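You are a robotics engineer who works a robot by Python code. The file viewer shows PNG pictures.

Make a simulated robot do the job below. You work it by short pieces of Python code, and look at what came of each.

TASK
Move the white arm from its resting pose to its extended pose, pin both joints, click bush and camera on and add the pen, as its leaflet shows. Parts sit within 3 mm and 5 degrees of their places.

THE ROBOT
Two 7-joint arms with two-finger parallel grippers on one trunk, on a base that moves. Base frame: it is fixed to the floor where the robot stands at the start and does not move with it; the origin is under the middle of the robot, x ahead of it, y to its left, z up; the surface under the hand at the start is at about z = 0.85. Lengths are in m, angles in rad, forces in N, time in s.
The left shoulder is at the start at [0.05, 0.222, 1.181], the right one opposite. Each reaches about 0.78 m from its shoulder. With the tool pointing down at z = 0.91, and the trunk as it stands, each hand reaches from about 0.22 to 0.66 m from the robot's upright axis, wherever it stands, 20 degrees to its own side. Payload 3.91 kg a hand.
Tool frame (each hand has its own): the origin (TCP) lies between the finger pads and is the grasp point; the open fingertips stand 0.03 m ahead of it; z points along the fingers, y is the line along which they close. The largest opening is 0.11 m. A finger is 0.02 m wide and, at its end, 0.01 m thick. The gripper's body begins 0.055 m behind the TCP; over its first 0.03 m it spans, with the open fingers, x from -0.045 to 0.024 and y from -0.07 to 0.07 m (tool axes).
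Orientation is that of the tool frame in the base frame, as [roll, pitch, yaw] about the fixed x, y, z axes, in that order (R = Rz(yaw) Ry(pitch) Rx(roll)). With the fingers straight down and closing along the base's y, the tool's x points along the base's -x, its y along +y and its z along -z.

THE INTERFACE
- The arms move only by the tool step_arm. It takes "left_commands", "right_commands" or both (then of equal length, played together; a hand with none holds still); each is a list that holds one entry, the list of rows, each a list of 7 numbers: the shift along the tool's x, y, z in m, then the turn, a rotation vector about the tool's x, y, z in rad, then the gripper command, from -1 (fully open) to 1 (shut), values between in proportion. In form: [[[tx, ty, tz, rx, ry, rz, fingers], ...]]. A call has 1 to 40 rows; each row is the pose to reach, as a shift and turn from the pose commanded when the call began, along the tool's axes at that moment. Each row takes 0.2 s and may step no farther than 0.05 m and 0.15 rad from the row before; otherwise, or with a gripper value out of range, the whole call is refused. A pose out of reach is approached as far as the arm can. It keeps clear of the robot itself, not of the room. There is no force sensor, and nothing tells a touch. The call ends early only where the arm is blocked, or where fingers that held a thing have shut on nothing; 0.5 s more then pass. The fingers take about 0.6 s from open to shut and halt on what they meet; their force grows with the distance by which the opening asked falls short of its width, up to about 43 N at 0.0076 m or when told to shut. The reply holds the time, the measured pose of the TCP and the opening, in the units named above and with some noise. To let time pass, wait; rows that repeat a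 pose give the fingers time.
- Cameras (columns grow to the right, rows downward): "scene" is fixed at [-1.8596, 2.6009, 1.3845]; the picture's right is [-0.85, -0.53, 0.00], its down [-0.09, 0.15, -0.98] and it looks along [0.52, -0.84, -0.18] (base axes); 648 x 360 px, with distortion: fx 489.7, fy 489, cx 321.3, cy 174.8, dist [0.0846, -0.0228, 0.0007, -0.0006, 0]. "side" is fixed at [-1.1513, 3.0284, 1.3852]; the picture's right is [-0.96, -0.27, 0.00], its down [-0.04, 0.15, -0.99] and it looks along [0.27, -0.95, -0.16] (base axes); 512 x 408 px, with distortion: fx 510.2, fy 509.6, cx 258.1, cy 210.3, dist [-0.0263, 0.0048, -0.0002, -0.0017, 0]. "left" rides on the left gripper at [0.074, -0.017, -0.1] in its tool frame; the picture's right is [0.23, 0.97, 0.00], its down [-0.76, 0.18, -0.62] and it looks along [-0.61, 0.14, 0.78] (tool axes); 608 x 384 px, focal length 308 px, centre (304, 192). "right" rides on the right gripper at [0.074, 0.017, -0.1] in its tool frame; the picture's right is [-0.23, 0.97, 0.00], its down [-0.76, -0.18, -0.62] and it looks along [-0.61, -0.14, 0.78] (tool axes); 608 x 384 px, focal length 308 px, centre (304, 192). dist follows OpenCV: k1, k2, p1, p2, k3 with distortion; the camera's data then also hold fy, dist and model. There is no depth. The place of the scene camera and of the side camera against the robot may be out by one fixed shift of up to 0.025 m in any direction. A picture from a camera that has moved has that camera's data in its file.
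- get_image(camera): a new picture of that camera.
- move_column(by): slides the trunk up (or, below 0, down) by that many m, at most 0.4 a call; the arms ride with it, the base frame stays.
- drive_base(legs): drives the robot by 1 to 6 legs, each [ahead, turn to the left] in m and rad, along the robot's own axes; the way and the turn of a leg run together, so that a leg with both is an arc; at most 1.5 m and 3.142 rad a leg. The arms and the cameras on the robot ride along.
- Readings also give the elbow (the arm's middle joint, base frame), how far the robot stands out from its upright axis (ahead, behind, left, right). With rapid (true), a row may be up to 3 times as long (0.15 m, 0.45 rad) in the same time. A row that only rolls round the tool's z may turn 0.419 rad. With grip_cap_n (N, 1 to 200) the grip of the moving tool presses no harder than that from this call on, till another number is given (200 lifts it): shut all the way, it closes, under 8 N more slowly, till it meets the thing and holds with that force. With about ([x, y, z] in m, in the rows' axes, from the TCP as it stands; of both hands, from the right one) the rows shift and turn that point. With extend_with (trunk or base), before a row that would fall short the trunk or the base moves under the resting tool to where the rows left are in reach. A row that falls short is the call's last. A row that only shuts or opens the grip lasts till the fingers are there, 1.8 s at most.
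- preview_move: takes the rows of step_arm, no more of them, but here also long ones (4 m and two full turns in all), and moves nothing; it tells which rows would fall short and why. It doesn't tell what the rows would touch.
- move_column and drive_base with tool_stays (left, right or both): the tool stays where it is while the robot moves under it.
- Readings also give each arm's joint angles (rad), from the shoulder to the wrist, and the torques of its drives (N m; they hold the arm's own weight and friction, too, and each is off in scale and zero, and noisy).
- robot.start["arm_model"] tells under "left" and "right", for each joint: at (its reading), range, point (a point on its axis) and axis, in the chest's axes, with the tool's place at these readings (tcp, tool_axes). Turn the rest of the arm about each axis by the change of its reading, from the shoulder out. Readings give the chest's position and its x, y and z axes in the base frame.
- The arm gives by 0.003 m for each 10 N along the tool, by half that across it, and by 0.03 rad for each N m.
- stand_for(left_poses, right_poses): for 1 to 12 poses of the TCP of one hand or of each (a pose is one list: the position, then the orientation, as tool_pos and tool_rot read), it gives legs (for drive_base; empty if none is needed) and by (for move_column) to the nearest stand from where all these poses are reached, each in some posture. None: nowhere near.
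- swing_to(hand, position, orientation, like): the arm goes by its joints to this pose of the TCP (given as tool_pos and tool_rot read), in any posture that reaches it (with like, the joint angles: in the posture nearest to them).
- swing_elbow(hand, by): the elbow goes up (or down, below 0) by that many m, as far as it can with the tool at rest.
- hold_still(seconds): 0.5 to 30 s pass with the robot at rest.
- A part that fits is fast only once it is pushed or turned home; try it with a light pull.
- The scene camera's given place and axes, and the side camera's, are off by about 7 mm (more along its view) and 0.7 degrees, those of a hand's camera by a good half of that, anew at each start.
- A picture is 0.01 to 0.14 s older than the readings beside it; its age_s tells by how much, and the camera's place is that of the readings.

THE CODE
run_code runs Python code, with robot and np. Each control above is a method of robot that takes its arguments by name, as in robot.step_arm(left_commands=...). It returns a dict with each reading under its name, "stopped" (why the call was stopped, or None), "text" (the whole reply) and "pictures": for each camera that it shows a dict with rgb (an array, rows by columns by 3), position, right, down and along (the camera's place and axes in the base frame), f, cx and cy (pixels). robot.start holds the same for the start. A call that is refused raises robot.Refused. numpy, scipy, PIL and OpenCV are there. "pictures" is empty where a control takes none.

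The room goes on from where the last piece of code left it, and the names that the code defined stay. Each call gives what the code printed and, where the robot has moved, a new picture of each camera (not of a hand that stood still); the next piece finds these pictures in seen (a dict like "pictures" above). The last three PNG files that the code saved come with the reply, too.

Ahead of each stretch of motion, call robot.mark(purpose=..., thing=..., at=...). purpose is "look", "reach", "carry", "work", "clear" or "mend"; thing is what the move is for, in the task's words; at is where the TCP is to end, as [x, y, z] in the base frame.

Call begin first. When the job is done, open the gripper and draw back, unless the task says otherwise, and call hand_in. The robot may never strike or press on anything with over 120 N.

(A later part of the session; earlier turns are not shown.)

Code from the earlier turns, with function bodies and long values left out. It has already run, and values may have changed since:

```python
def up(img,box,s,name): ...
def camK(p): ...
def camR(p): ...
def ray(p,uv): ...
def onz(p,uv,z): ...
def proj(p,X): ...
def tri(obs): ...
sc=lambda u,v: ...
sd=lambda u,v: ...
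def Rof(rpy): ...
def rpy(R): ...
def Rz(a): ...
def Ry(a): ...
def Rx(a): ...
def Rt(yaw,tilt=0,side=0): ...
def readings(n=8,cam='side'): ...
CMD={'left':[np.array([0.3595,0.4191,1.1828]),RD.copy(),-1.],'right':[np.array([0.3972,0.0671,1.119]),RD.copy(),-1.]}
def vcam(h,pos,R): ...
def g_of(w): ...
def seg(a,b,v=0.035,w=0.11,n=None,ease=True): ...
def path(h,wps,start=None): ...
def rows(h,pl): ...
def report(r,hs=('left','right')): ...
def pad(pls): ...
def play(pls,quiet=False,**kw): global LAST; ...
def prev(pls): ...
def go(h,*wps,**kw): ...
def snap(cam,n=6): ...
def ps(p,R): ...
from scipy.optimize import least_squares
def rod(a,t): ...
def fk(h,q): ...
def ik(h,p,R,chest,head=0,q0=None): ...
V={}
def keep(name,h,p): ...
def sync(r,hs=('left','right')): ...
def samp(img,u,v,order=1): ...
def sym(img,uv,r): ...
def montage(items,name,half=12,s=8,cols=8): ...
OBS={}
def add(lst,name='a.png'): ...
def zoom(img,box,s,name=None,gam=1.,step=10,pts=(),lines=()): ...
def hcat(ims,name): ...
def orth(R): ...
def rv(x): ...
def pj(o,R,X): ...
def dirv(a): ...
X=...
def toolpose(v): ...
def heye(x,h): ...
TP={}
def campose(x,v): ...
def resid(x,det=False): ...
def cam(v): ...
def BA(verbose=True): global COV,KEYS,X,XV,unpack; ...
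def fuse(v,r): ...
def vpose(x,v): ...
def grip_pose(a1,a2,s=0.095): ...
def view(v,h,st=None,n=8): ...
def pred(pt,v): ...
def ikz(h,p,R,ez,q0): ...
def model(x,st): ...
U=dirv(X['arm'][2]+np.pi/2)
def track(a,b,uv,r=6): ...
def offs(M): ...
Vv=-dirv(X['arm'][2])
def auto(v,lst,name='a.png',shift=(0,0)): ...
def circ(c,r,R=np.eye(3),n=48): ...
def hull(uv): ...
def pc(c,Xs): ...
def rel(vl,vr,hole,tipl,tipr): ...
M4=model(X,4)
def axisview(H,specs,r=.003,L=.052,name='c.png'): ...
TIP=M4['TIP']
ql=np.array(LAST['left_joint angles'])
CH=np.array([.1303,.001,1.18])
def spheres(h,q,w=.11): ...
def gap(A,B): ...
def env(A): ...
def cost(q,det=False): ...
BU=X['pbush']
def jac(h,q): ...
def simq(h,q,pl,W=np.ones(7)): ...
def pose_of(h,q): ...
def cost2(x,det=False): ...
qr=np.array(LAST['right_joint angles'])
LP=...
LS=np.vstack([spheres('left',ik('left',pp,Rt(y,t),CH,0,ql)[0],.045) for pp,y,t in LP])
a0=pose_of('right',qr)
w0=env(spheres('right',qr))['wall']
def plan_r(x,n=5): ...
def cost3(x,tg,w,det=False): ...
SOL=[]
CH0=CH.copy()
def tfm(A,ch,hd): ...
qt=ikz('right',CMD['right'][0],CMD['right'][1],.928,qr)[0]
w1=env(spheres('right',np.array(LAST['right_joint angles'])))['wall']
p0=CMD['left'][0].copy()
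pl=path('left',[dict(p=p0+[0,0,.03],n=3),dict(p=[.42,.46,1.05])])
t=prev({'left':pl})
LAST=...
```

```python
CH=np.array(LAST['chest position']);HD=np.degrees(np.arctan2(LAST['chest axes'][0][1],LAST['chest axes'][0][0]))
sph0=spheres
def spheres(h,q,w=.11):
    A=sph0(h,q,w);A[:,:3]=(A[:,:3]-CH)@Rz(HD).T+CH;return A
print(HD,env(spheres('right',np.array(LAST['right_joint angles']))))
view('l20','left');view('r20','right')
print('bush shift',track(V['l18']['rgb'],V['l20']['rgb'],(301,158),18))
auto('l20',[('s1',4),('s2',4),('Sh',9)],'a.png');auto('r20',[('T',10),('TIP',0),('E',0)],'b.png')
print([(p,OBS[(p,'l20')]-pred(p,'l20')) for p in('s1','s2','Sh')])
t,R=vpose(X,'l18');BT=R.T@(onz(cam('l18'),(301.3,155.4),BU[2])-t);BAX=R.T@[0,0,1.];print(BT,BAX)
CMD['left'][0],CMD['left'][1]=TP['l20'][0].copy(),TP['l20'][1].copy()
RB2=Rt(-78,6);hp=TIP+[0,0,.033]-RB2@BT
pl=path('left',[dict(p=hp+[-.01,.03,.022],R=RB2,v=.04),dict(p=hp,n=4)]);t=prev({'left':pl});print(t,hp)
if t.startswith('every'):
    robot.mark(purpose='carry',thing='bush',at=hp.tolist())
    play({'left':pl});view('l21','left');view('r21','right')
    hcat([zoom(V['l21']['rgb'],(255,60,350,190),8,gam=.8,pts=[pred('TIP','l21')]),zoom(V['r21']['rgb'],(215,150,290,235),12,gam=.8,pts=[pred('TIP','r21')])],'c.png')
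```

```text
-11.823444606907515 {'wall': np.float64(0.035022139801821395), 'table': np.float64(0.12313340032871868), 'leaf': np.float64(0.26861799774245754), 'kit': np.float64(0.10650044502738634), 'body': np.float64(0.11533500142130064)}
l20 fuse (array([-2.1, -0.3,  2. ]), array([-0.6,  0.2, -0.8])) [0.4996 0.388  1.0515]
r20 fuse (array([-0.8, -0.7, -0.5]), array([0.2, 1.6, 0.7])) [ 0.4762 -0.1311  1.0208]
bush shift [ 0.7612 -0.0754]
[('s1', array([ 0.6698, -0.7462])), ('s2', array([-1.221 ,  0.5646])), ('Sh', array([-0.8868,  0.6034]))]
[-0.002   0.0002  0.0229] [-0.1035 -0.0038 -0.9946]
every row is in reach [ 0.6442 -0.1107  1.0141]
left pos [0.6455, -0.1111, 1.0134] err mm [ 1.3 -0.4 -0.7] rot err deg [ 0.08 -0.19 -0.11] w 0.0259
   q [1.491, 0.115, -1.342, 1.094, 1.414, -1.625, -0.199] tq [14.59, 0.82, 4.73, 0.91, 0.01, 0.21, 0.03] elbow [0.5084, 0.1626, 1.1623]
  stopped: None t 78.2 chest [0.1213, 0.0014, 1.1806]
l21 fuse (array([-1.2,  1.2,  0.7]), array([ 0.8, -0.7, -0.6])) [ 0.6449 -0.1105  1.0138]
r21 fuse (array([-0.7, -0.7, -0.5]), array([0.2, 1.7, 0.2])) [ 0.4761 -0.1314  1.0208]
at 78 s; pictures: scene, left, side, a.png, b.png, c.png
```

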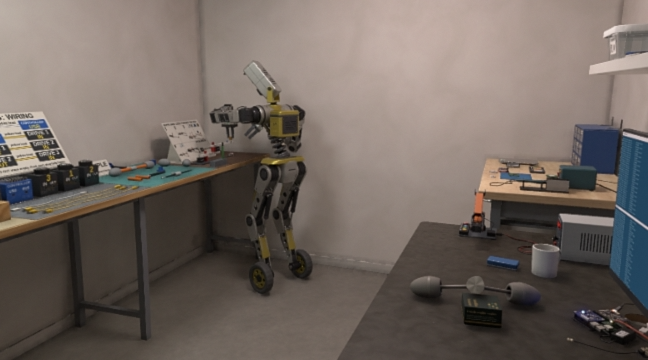

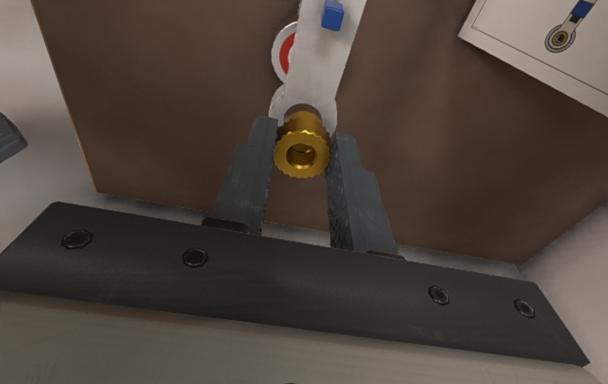

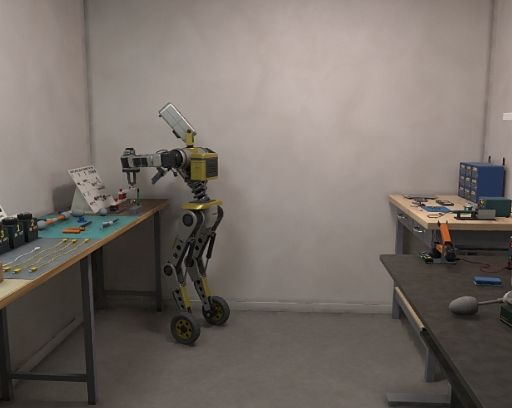

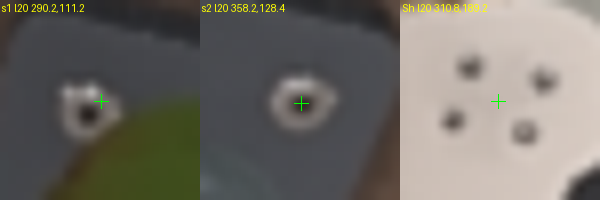

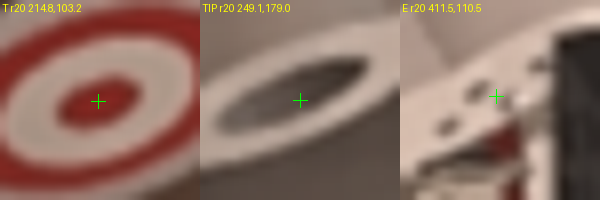

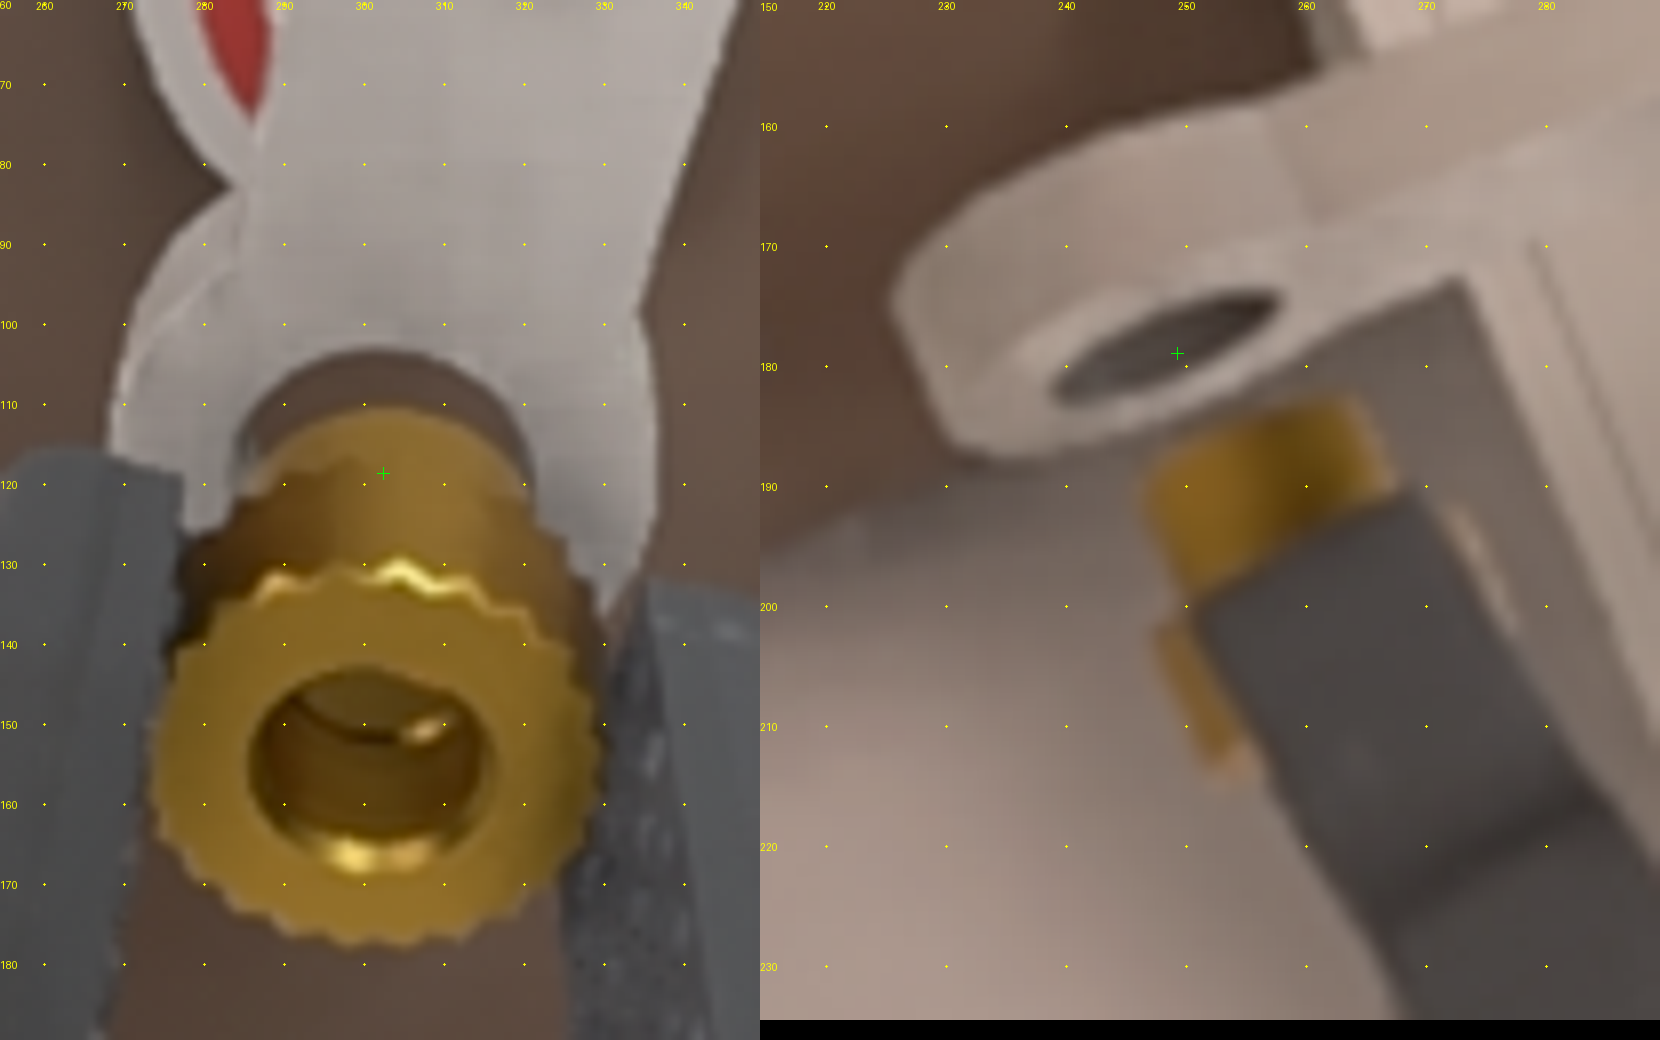

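```python
del OBS[('s1','l20')];OBS[('TIP','r20')]=np.array([248.3,178.3]);OBS[('E','r20')]=np.array([411.2,110.4])
def pdist(poly,pts):
    a,b=poly[:-1],poly[1:];d=b-a;out=[]
    for p in np.array(pts,float):
        s=np.clip(((p-a)*d).sum(1)/((d*d).sum(1)+1e-12),0,1);w=p-a-s[:,None]*d;n=np.linalg.norm(w,axis=1);i=n.argmin()
        out.append(n[i]*np.sign(d[i,0]*w[i,1]-d[i,1]*w[i,0]))
    return np.array(out)
hl=[(283.5,119),(285,112),(290,106.5),(301.5,102.8),(312,105.5),(318.5,111.5),(321.3,120)]
cl=cam('l21');s=least_squares(lambda x:pdist(pc(cl,circ([x[0],x[1],TIP[2]],x[2],n=96)),hl),[*TIP[:2],.0102]);print(s.x,s.fun)
OBS[('TIP','l21')]=pc(cl,[*s.x[:2],TIP[2]]);OBS[('TIP','r21')]=np.array([248.4,178.5]);auto('r21',[('T',10)],'b.png')
OBS[('E','r21')]=OBS[('E','r20')]+track(V['r20']['rgb'],V['r21']['rgb'],(404,108),8)
BA(('st5','vl21','vr21','arm'));M5=model(X,5);offs(M5);TIP=M5['TIP'];cl,cr=cam('l21'),cam('r21')
H=tri([(cl,OBS[('TIP','l21')]),(cr,OBS[('TIP','r21')])]);print(H,TIP);H=H[0]
bl=[(284.5,121.5),(290,114.7),(302.5,110.5),(313,113.3),(320,121)];br=[(246.5,191),(250.2,199.5),(264.9,184),(267.8,190.5),(255,184.5)];fr=[(247.6,203.5),(251.3,212.5),(273.8,192.5),(277.7,201.5)]
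tl=[(273.3,155),(329.8,154),(301,177.5),(281,170.5),(321,171),(300,130.2)]
def bushc(x):
    R=rv([x[3],x[4],0]);b=x[:3];return [circ(b,x[5],R),circ(b+R[:,2]*.012,x[5],R),circ(b+R[:,2]*.012,x[6],R),circ(b+R[:,2]*.022,x[6],R)]
def f(x):
    c=bushc(x);return np.r_[pdist(pc(cl,c[0]),bl),pdist(pc(cl,c[3]),tl),pdist(hull(pc(cr,np.vstack(c[:2]))),br),pdist(hull(pc(cr,np.vstack(c[2:]))),fr),x[3:5]/.05]
s=least_squares(f,[*(H+[0,0,.011]),0,0,.0098,.0133],x_scale=.001);print('bush-hole mm',(s.x[:3]-H)*1e3,'tilt',np.degrees(s.x[3:5]),s.x[5:],np.round(s.fun,1))
hcat([zoom(c['rgb'],b,k,gam=.8,lines=[pc(c,q) for q in bushc(s.x)+[circ(H,.0103)]]) for c,b,k in((cl,(260,90,345,185),9),(cr,(225,160,290,225),13))],'c.png')
```

```text
[ 0.646  -0.1158  0.0103] [-0.1785  0.1543  0.0529  0.0383 -0.0883 -0.1282  0.1462]
cost 111.4 dof 254
arm [ 0.5627  0.2647 -1.3578  0.1995  0.1893  0.0497  0.052   0.9095  0.9584  0.8942  0.9448  0.8698] +- [0.0003 0.0003 0.0011 0.0002 0.0003 0.0001 0.0001 0.0006 0.0006 0.0007 0.0007 0.0007]
st5 [ 0.0055 -0.0081] +- [0.0021 0.0039]
vl21 [-0.0004  0.0003 -0.0003  0.0001  0.0001 -0.    ] +- [0.0006 0.0005 0.0006 0.0015 0.0015 0.0015]
vr21 [ 0.0001  0.0002  0.0003 -0.0005 -0.0005  0.0003] +- [0.0005 0.0004 0.0004 0.0013 0.0014 0.0014]
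{'lefte': [0.3, 0.2, -0.9, -0.2], 'righte': [-0.7, -0.1, 0.6, -0.1], ('Sh', 'r4'): [0.2, -0.8]}
off mm: H1-B1 0.27 H2-B2 0.42 E 1.29 TIP 0.59
(array([ 0.6455, -0.1152,  0.9583]), [array([ 0. , -0.1]), array([-0.,  0.])]) [ 0.6455 -0.1152  0.9584]
bush-hole mm [-0.5951  2.6454 12.1268] tilt [0.3605 0.2534] [0.0099 0.0135] [-0.  -0.   0.4  0.3 -0.3 -1.1 -0.7  1.   0.7  0.2 -0.4 -0.1  0.7  0.   0.1 -1.2 -0.3  0.4 -1.1 -0.8  0.1  0.1]
at 78 s; pictures: b.png, c.png
```

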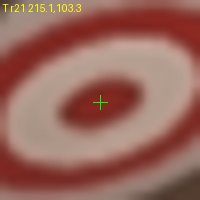

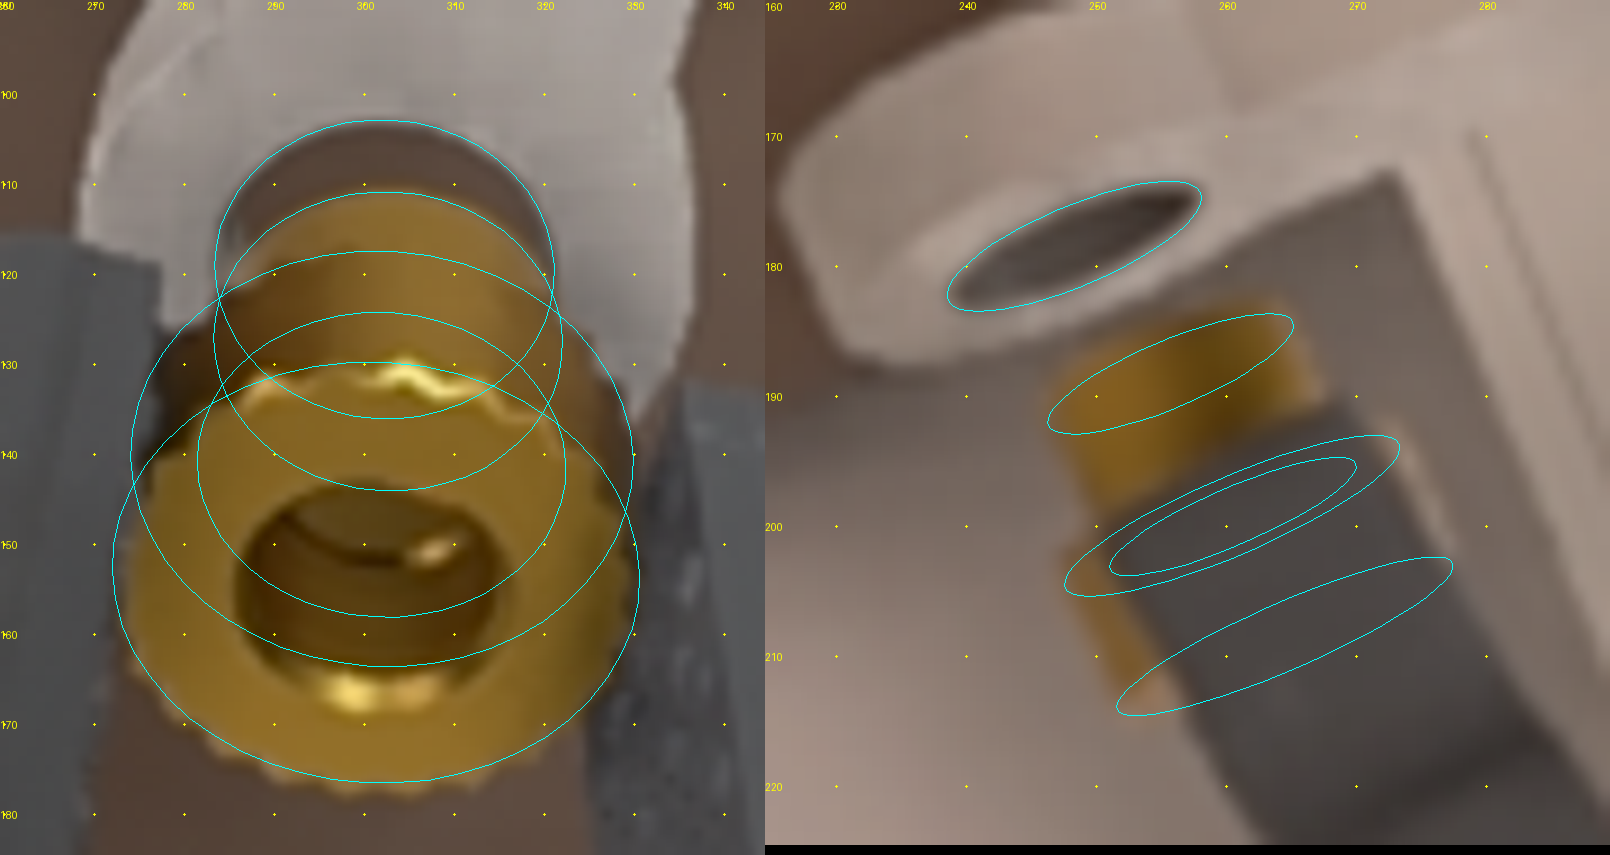

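```python
a=snap('left',8);b=snap('right',8)
print(track(V['l21']['rgb'],a['rgb'],(333,16),12),track(V['r21']['rgb'],b['rgb'],(260,196),12),track(V['r21']['rgb'],b['rgb'],(245,175),10))
def fingers(t,R,w): return [np.array([t+R@[x,sg*(w/2+o),z] for x,z in((-.0095,0),(-.0095,.0303),(.0095,.0303),(.0095,0))]) for sg in(-1,1) for o in(0,.008)]
t,R=vpose(X,'l21');top=t+R@BT;print(top-H)
print(tri([(cl,(301.4,155.3)),(cr,(265.1,208.3))]))
ls=fingers(t,R,.0265)[:2]+[circ(top,.0135),circ(top-[0,0,.022],.0099),np.array([H,H+[0,0,.04]])]
zoom(b['rgb'],(220,155,300,240),12,'c.png',gam=.8,lines=[pc(cr,q) for q in ls]);
```

```text
[-0.0022 -0.0035] [0.007  0.0016] [-0.004   0.0002]
[0.0002 0.0009 0.0327]
(array([ 0.645 , -0.1125,  0.9926]), [array([ 0. , -0.8]), array([-0.2,  0.3])])
at 78 s; pictures: c.png
```

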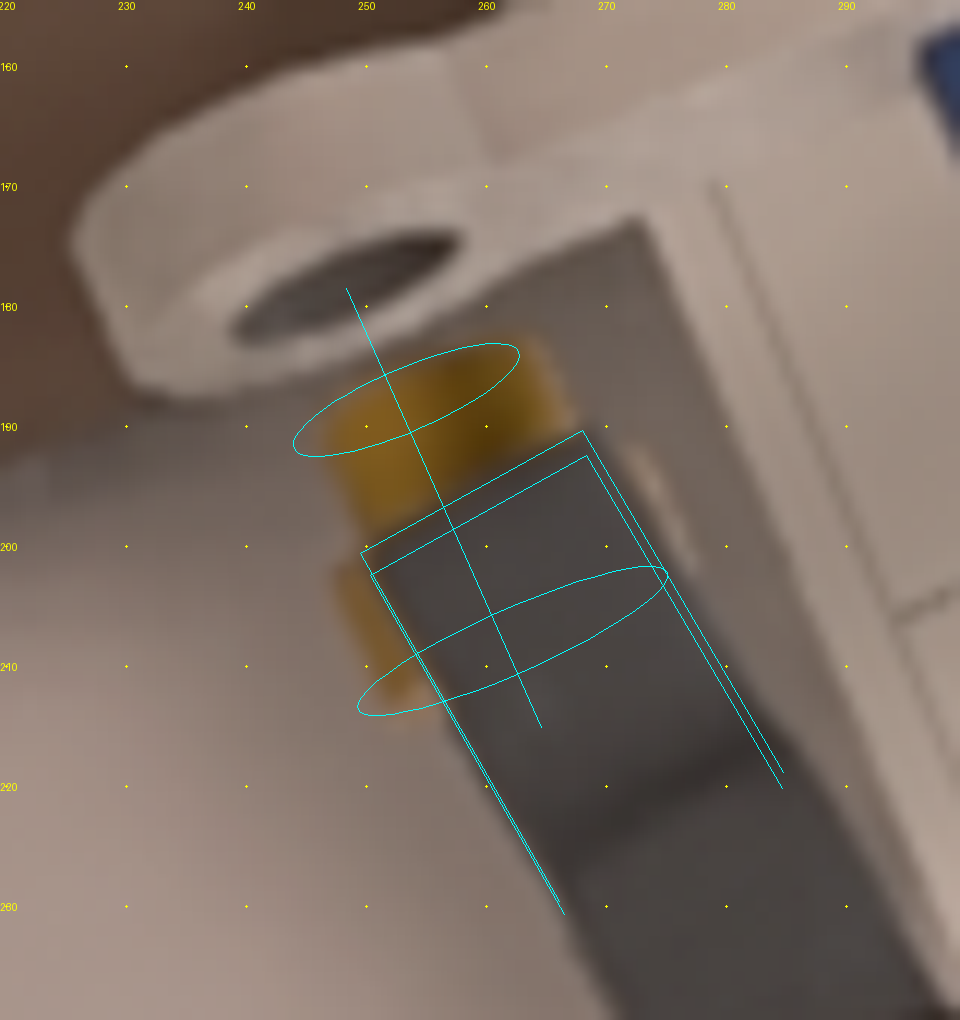

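```python
p=CMD['left'][0]+[.0006,-.0027,-.0085]
robot.mark(purpose='work',thing='bush into the end ring',at=(p-[0,0,.014]).tolist())
go('left',dict(p=p,n=4))
view('l22','left');view('r22','right');cr=cam('r21')
d=track(V['r21']['rgb'],V['r22']['rgb'],(240,168),8);print('ref',d)
n=np.cross([0,0,1],H-cr['position']);n/=np.linalg.norm(n)
hcat([zoom(V['l22']['rgb'],(255,80,350,190),8,gam=.8),zoom(V['r22']['rgb'],(220,155,285,220),14,gam=.8,lines=[pc(cr,[H+k*n,H+k*n+[0,0,.03]])+d for k in(-.0135,-.0099,.0099,.0135)])],'c.png')
```

```text
left pos [0.6465, -0.1124, 1.0043] err mm [ 1.7  1.  -1.3] rot err deg [ 0.06 -0.08 -0.12] w 0.0259
   q [1.477, 0.108, -1.347, 1.084, 1.405, -1.611, -0.202] tq [14.96, -0.4, 4.43, 0.59, 0.07, 0.23, -0.07] elbow [0.5127, 0.1606, 1.1567]
  stopped: None t 79.3 chest [0.1213, 0.0014, 1.1806]
l22 fuse (array([-1.3,  0.5,  1.8]), array([ 1.3, -1.2,  2.1])) [ 0.6458 -0.1121  1.0052]
r22 fuse (array([-0.7, -0.8, -0.5]), array([0.2, 1.7, 0.2])) [ 0.4761 -0.1313  1.0208]
ref [-0.457 -0.   ]
at 79 s; pictures: scene, left, side, c.png
```

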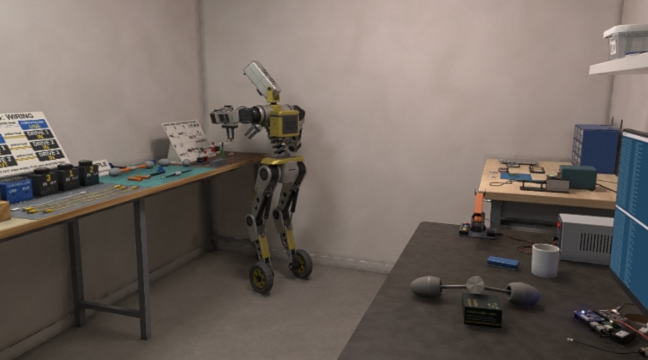

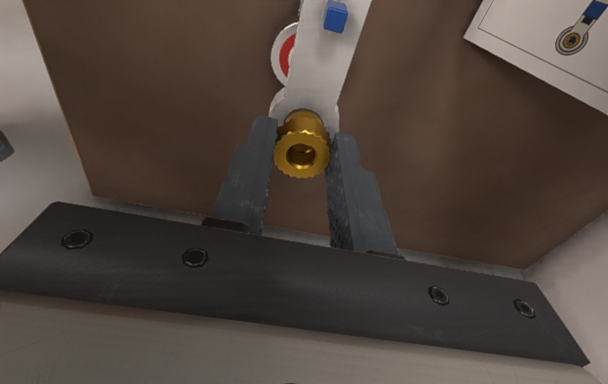

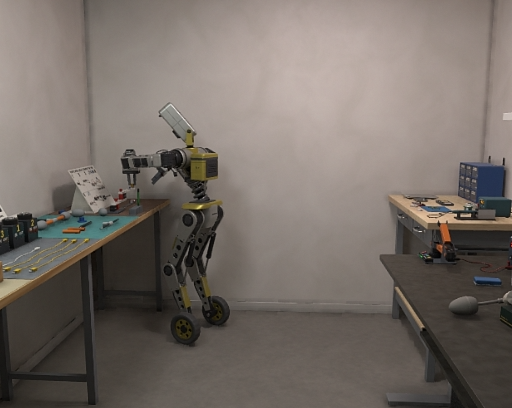

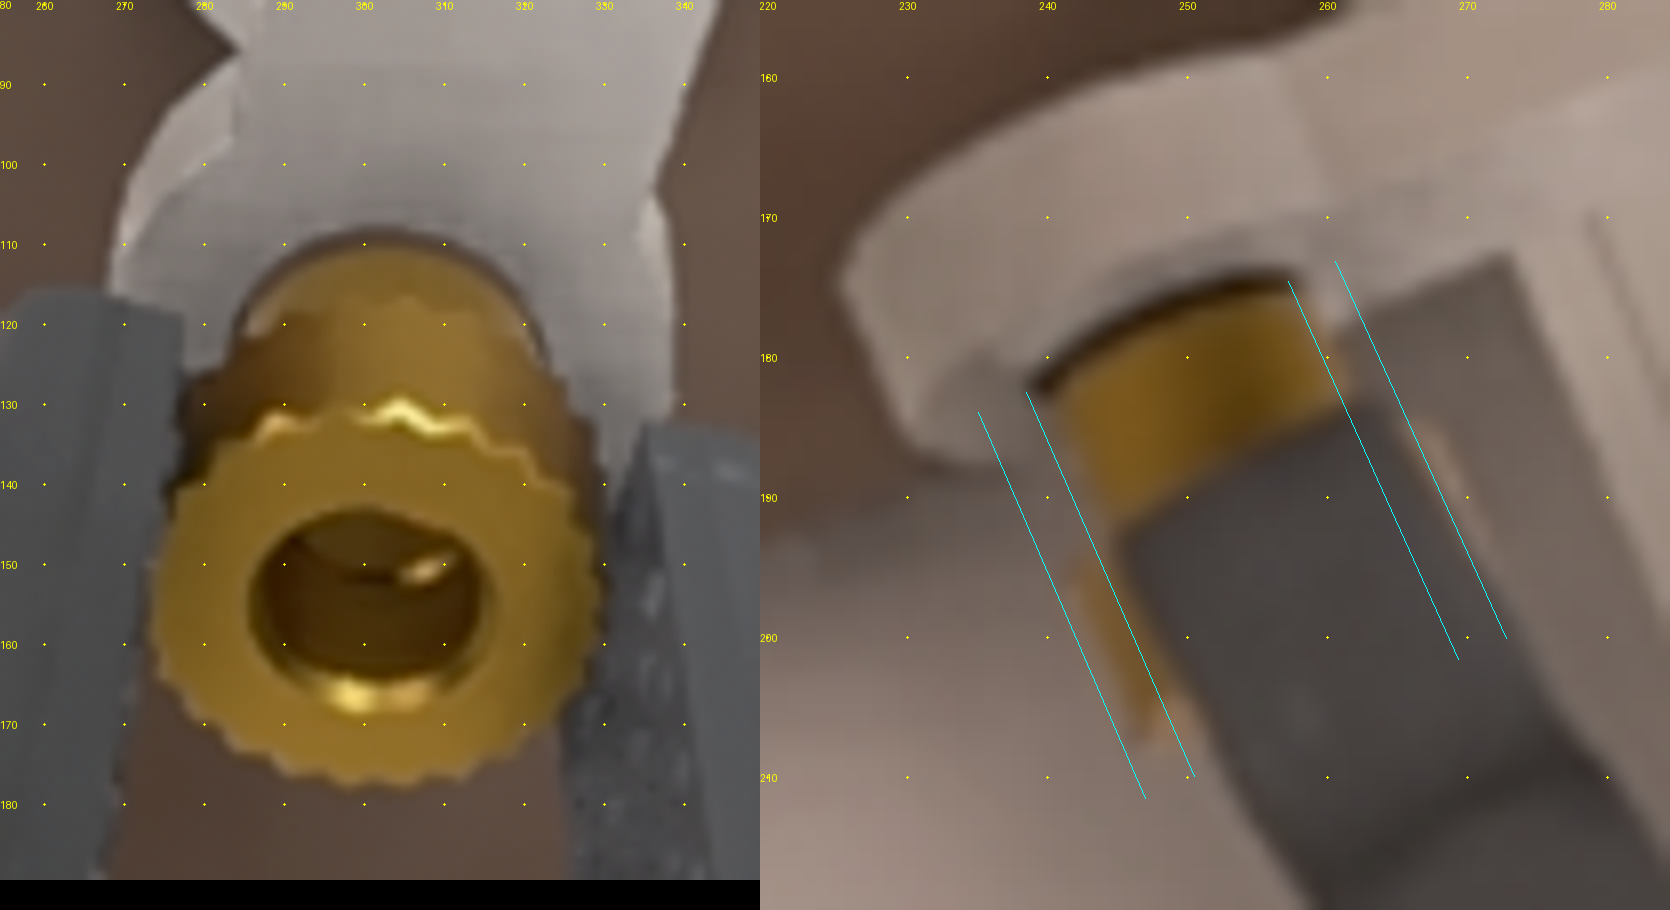

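```python
p=CMD['left'][0]-Vv*.0009+U*.0001
go('left',dict(p=p-[0,0,.001],n=1),dict(p=p-[0,0,.014],n=6,ease=False))
def bushlook(k):
    view('l'+k,'left');view('r'+k,'right')
    print('bush in grip',track(V['l21']['rgb'],V['l'+k]['rgb'],(301,158),18),'target ref',track(V['r21']['rgb'],V['r'+k]['rgb'],(215,103),14))
    hcat([zoom(V['l'+k]['rgb'],(255,80,350,190),8,gam=.8),zoom(V['r'+k]['rgb'],(215,145,280,210),14,gam=.8,lines=[pc(cr,circ(H,.0135))])],'c.png')
bushlook('23')
```

```text
left pos [0.6469, -0.1133, 0.9926] err mm [1.9 1.  1. ] rot err deg [ 0.08 -0.19 -0.11] w 0.0259
   q [1.454, 0.106, -1.354, 1.08, 1.389, -1.59, -0.206] tq [14.91, -0.16, 4.7, 1.12, 0.12, 0.29, -0.01] elbow [0.5063, 0.1627, 1.1499]
  stopped: None t 81.0 chest [0.1213, 0.0015, 1.1806]
l23 fuse (array([-2.3, -0.2,  0.3]), array([ 1.5, -0.2,  0.8])) [ 0.6457 -0.1134  0.9927]
r23 fuse (array([-0.7, -0.8, -0.5]), array([0.2, 1.6, 0.2])) [ 0.4761 -0.1312  1.0208]
bush in grip [0.0417 0.0611] target ref [-0.2309 -0.0028]
at 81 s; pictures: scene, left, side, c.png
```

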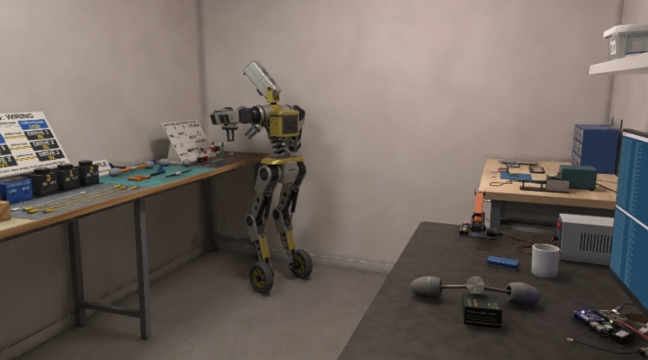

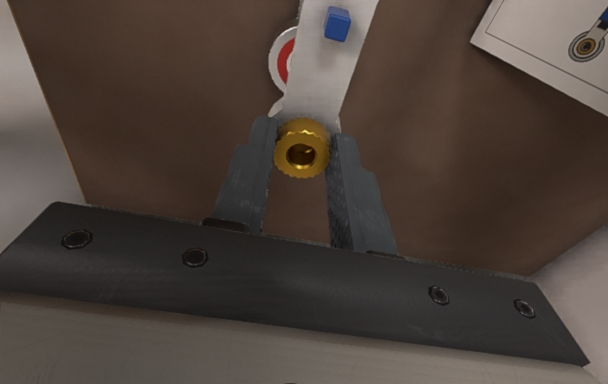

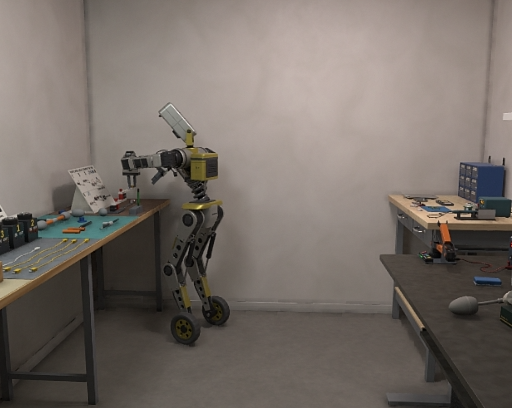

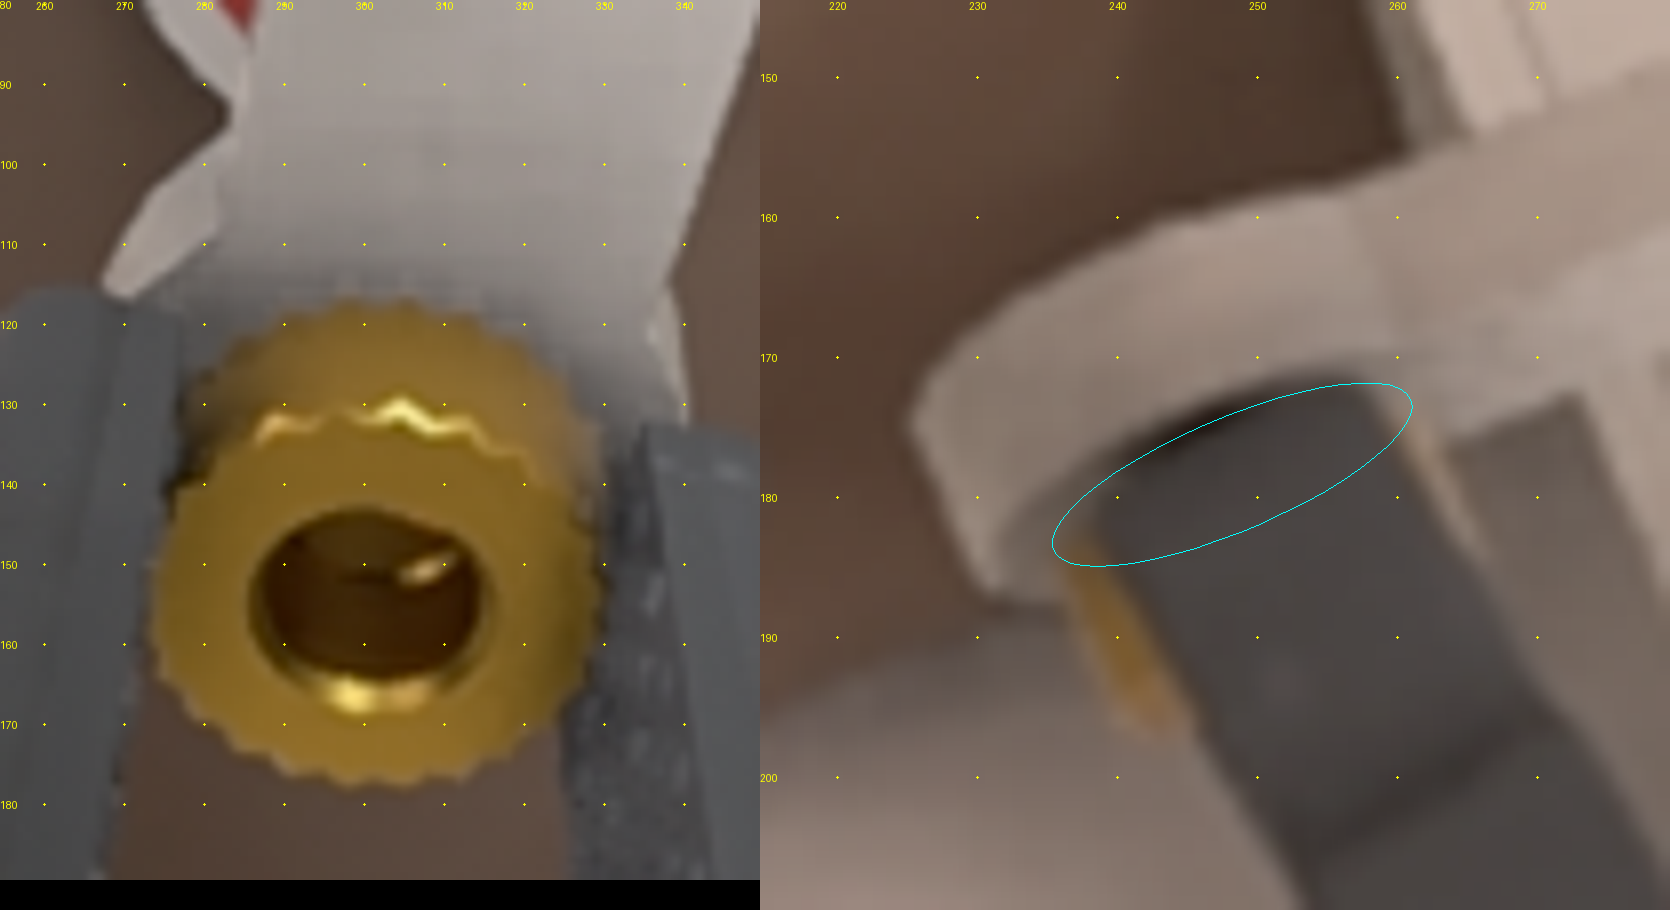

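```python
p=CMD['left'][0].copy()
go('left',dict(p=p-[0,0,.007],n=5,ease=False))
bushlook('24');print('tab in left',track(V['l23']['rgb'],V['l24']['rgb'],(338,25),18))
```

```text
left pos [0.6452, -0.1131, 0.9913] err mm [0.2 1.2 6.7] rot err deg [-0.06 -0.05  0.1 ] w 0.0259
   q [1.45, 0.106, -1.354, 1.077, 1.388, -1.588, -0.208] tq [9.58, -0.02, 2.11, 0.42, -0.07, 0.51, -0.16] elbow [0.5088, 0.1579, 1.15]
  stopped: None t 82.2 chest [0.1216, 0.001, 1.1789]
l24 fuse (array([-1.4,  0.3, -0.8]), array([ 0.3,  1.4, -1.6])) [ 0.6445 -0.1129  0.9909]
r24 fuse (array([-0.9, -0.4, -1.5]), array([-0.9,  2.1,  2.5])) [ 0.4757 -0.1316  1.0214]
bush in grip [0.0942 0.067 ] target ref [-0.4407 -0.0083]
tab in left [0.4696 2.7218]
at 82 s; pictures: scene, side, c.png
```

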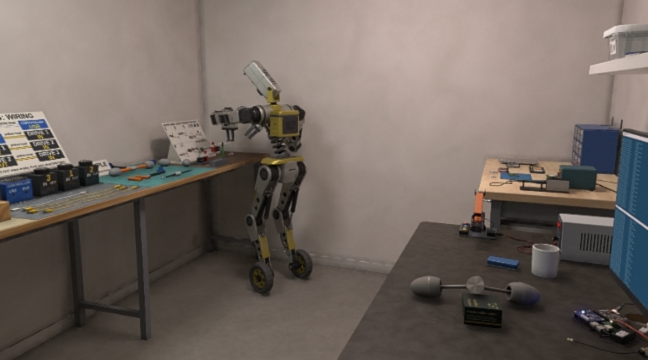

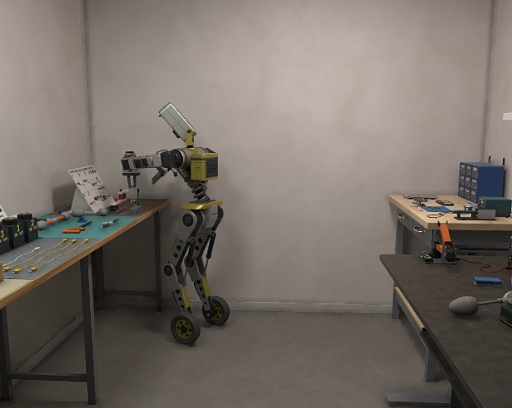

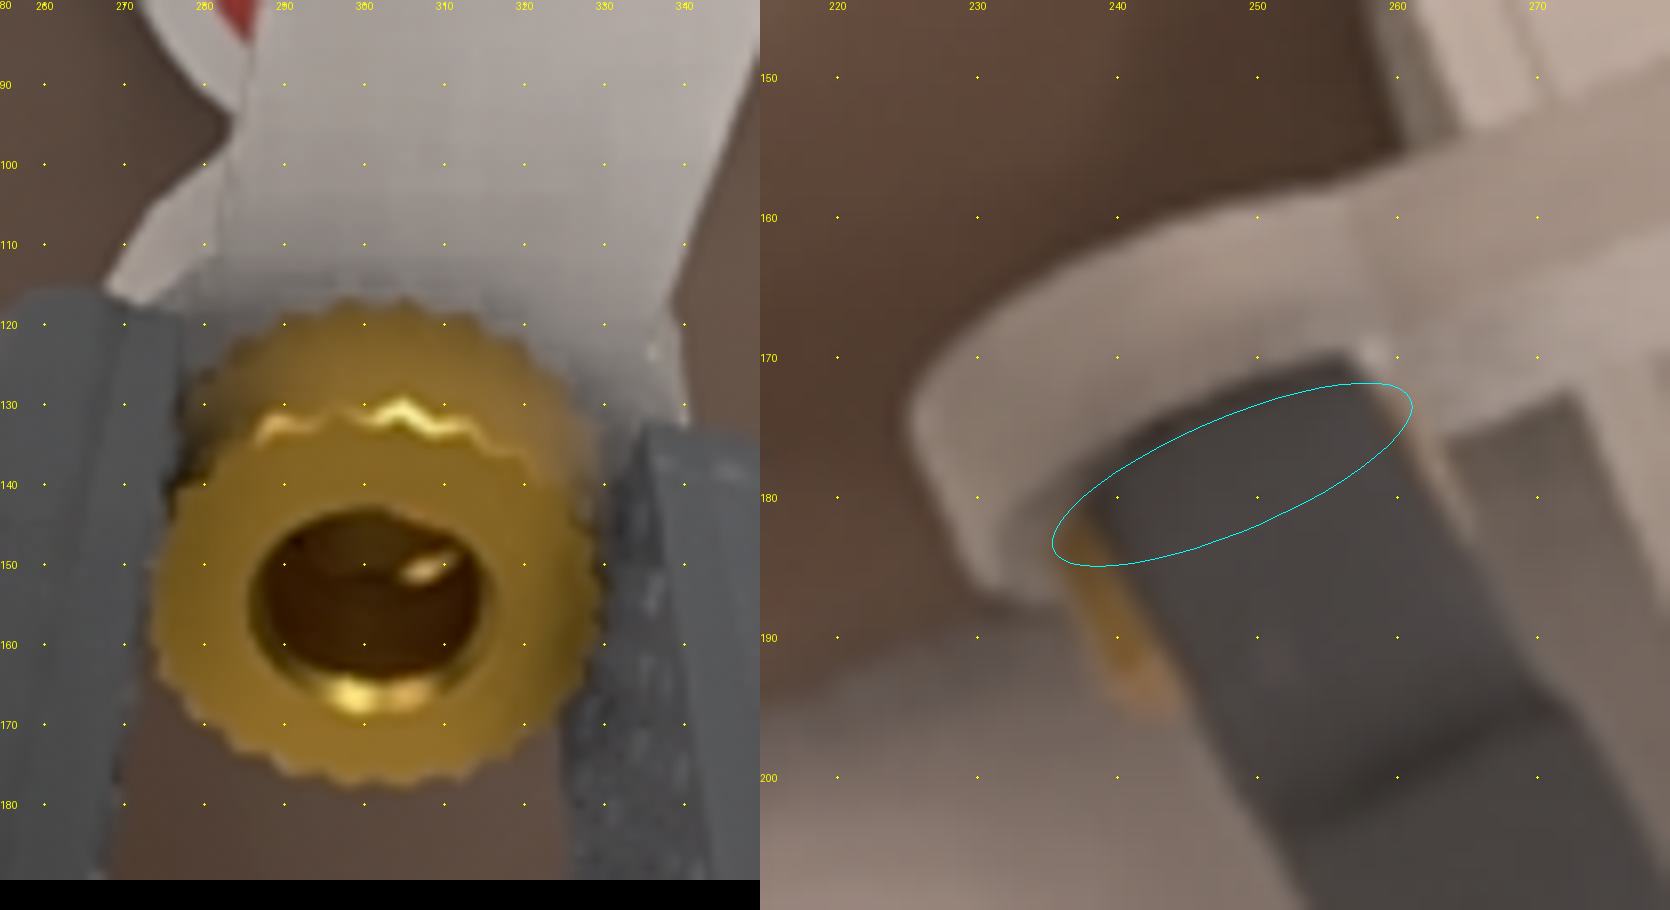

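```python
robot.mark(purpose='work',thing='bush, light pull',at=[*p[:2].tolist(),.994])
go('left',dict(p=[*p[:2],.9948],n=4))
bushlook('25');print('tab in left vs pressed',track(V['l24']['rgb'],V['l25']['rgb'],(338,27),18))
```

```text
left pos [0.6472, -0.1137, 0.9952] err mm [2.2 0.6 0.4] rot err deg [-0.04 -0.16  0.  ] w 0.0259
   q [1.457, 0.105, -1.349, 1.075, 1.389, -1.597, -0.208] tq [15.66, -0.76, 4.52, 0.93, 0.15, 0.33, -0.05] elbow [0.5096, 0.1582, 1.1502]
  stopped: None t 83.4 chest [0.1221, 0.0009, 1.1789]
l25 fuse (array([-2.4, -0.1,  2.3]), array([ 2.2, -0.1, -0.1])) [ 0.646  -0.1137  0.9964]
r25 fuse (array([-1. , -0.5, -1.5]), array([-1.4,  2.3,  1.9])) [ 0.4762 -0.1316  1.0216]
bush in grip [0.0817 0.0652] target ref [-0.5449 -0.483 ]
tab in left vs pressed [-0.2892 -5.3251]
at 83 s; pictures: scene, left, side, c.png
```

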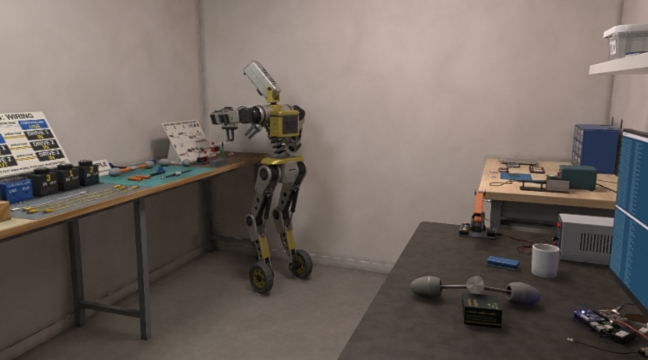

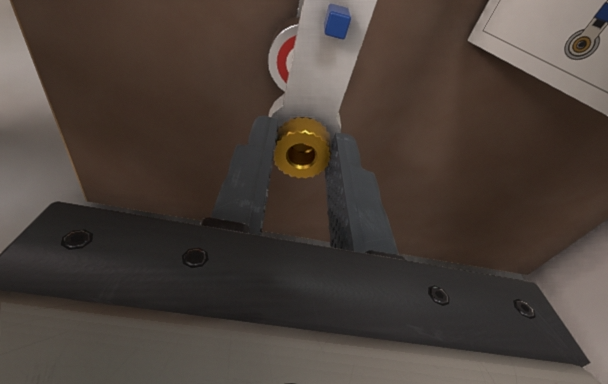

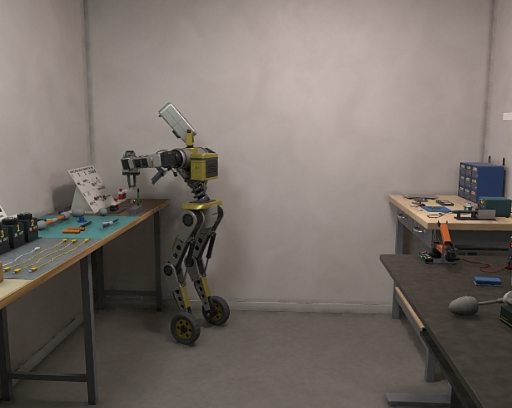

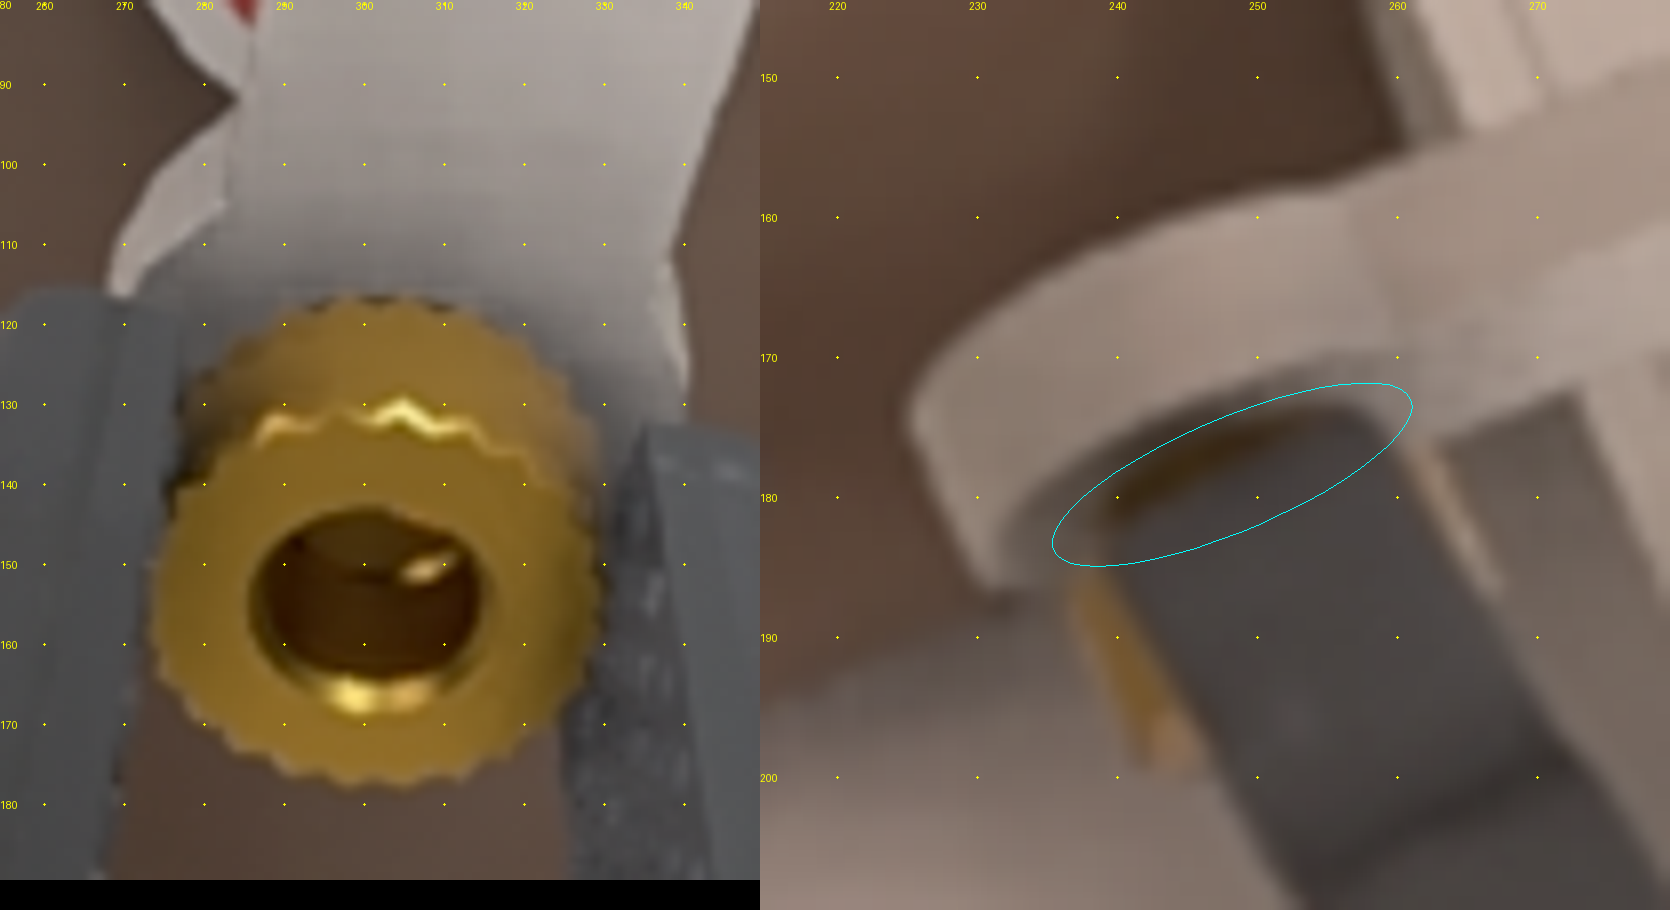

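```python
robot.mark(purpose='work',thing='bush, press home',at=[*p[:2].tolist(),.991])
go('left',dict(p=[*p[:2],1.005],n=3),dict(p=[*p[:2],.9925],n=5))
T0=np.array(LAST['left_joint torques'])
def force(T0):
    J=jac('left',np.array(LAST['left_joint angles']))[2][:3];return np.round(Rz(HD)@np.linalg.lstsq(J.T,np.array(LAST['left_joint torques'])-T0,rcond=None)[0],1)
if LAST['left_tool_pos'][2]<.996:
    go('left',dict(p=[*p[:2],.978],n=7,ease=False),dict(n=1));print('force',force(T0))
bushlook('26');print('tab in left vs pressed',track(V['l24']['rgb'],V['l26']['rgb'],(338,27),18))
```

```text
left pos [0.6459, -0.1126, 0.9924] err mm [ 0.9  1.7 -0.1] rot err deg [ 0.18 -0.11  0.06] w 0.0259
   q [1.47, 0.105, -1.379, 1.072, 1.412, -1.581, -0.206] tq [15.39, -0.87, 5.04, 1.43, 0.2, 0.85, -0.01] elbow [0.5052, 0.1582, 1.154]
  stopped: None t 85.5 chest [0.1203, 0.0016, 1.1799]
left pos [0.6464, -0.1122, 0.991] err mm [ 1.4  2.1 13. ] rot err deg [-0.12 -0.35 -0.04] w 0.0259
   q [1.463, 0.108, -1.377, 1.075, 1.407, -1.573, -0.206] tq [5.03, -1.24, -0.79, 0.33, 0.11, 0.91, -0.09] elbow [0.509, 0.1612, 1.1499]
  stopped: None t 87.1 chest [0.118, 0.002, 1.1791]
force [  1.   -2.6 -21.9]
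l26 fuse (array([-1.7, -0.8,  1.1]), array([-0.2, -0.5,  2.5])) [ 0.6456 -0.1126  0.9915]
r26 fuse (array([-0.7,  0.4, -1. ]), array([-0.8, -1.9, -0.4])) [ 0.4749 -0.1307  1.0221]
bush in grip [0.1346 0.1244] target ref [-1.1248  0.0952]
tab in left vs pressed [0.0585 0.1091]
at 87 s; pictures: scene, left, side, c.png
```

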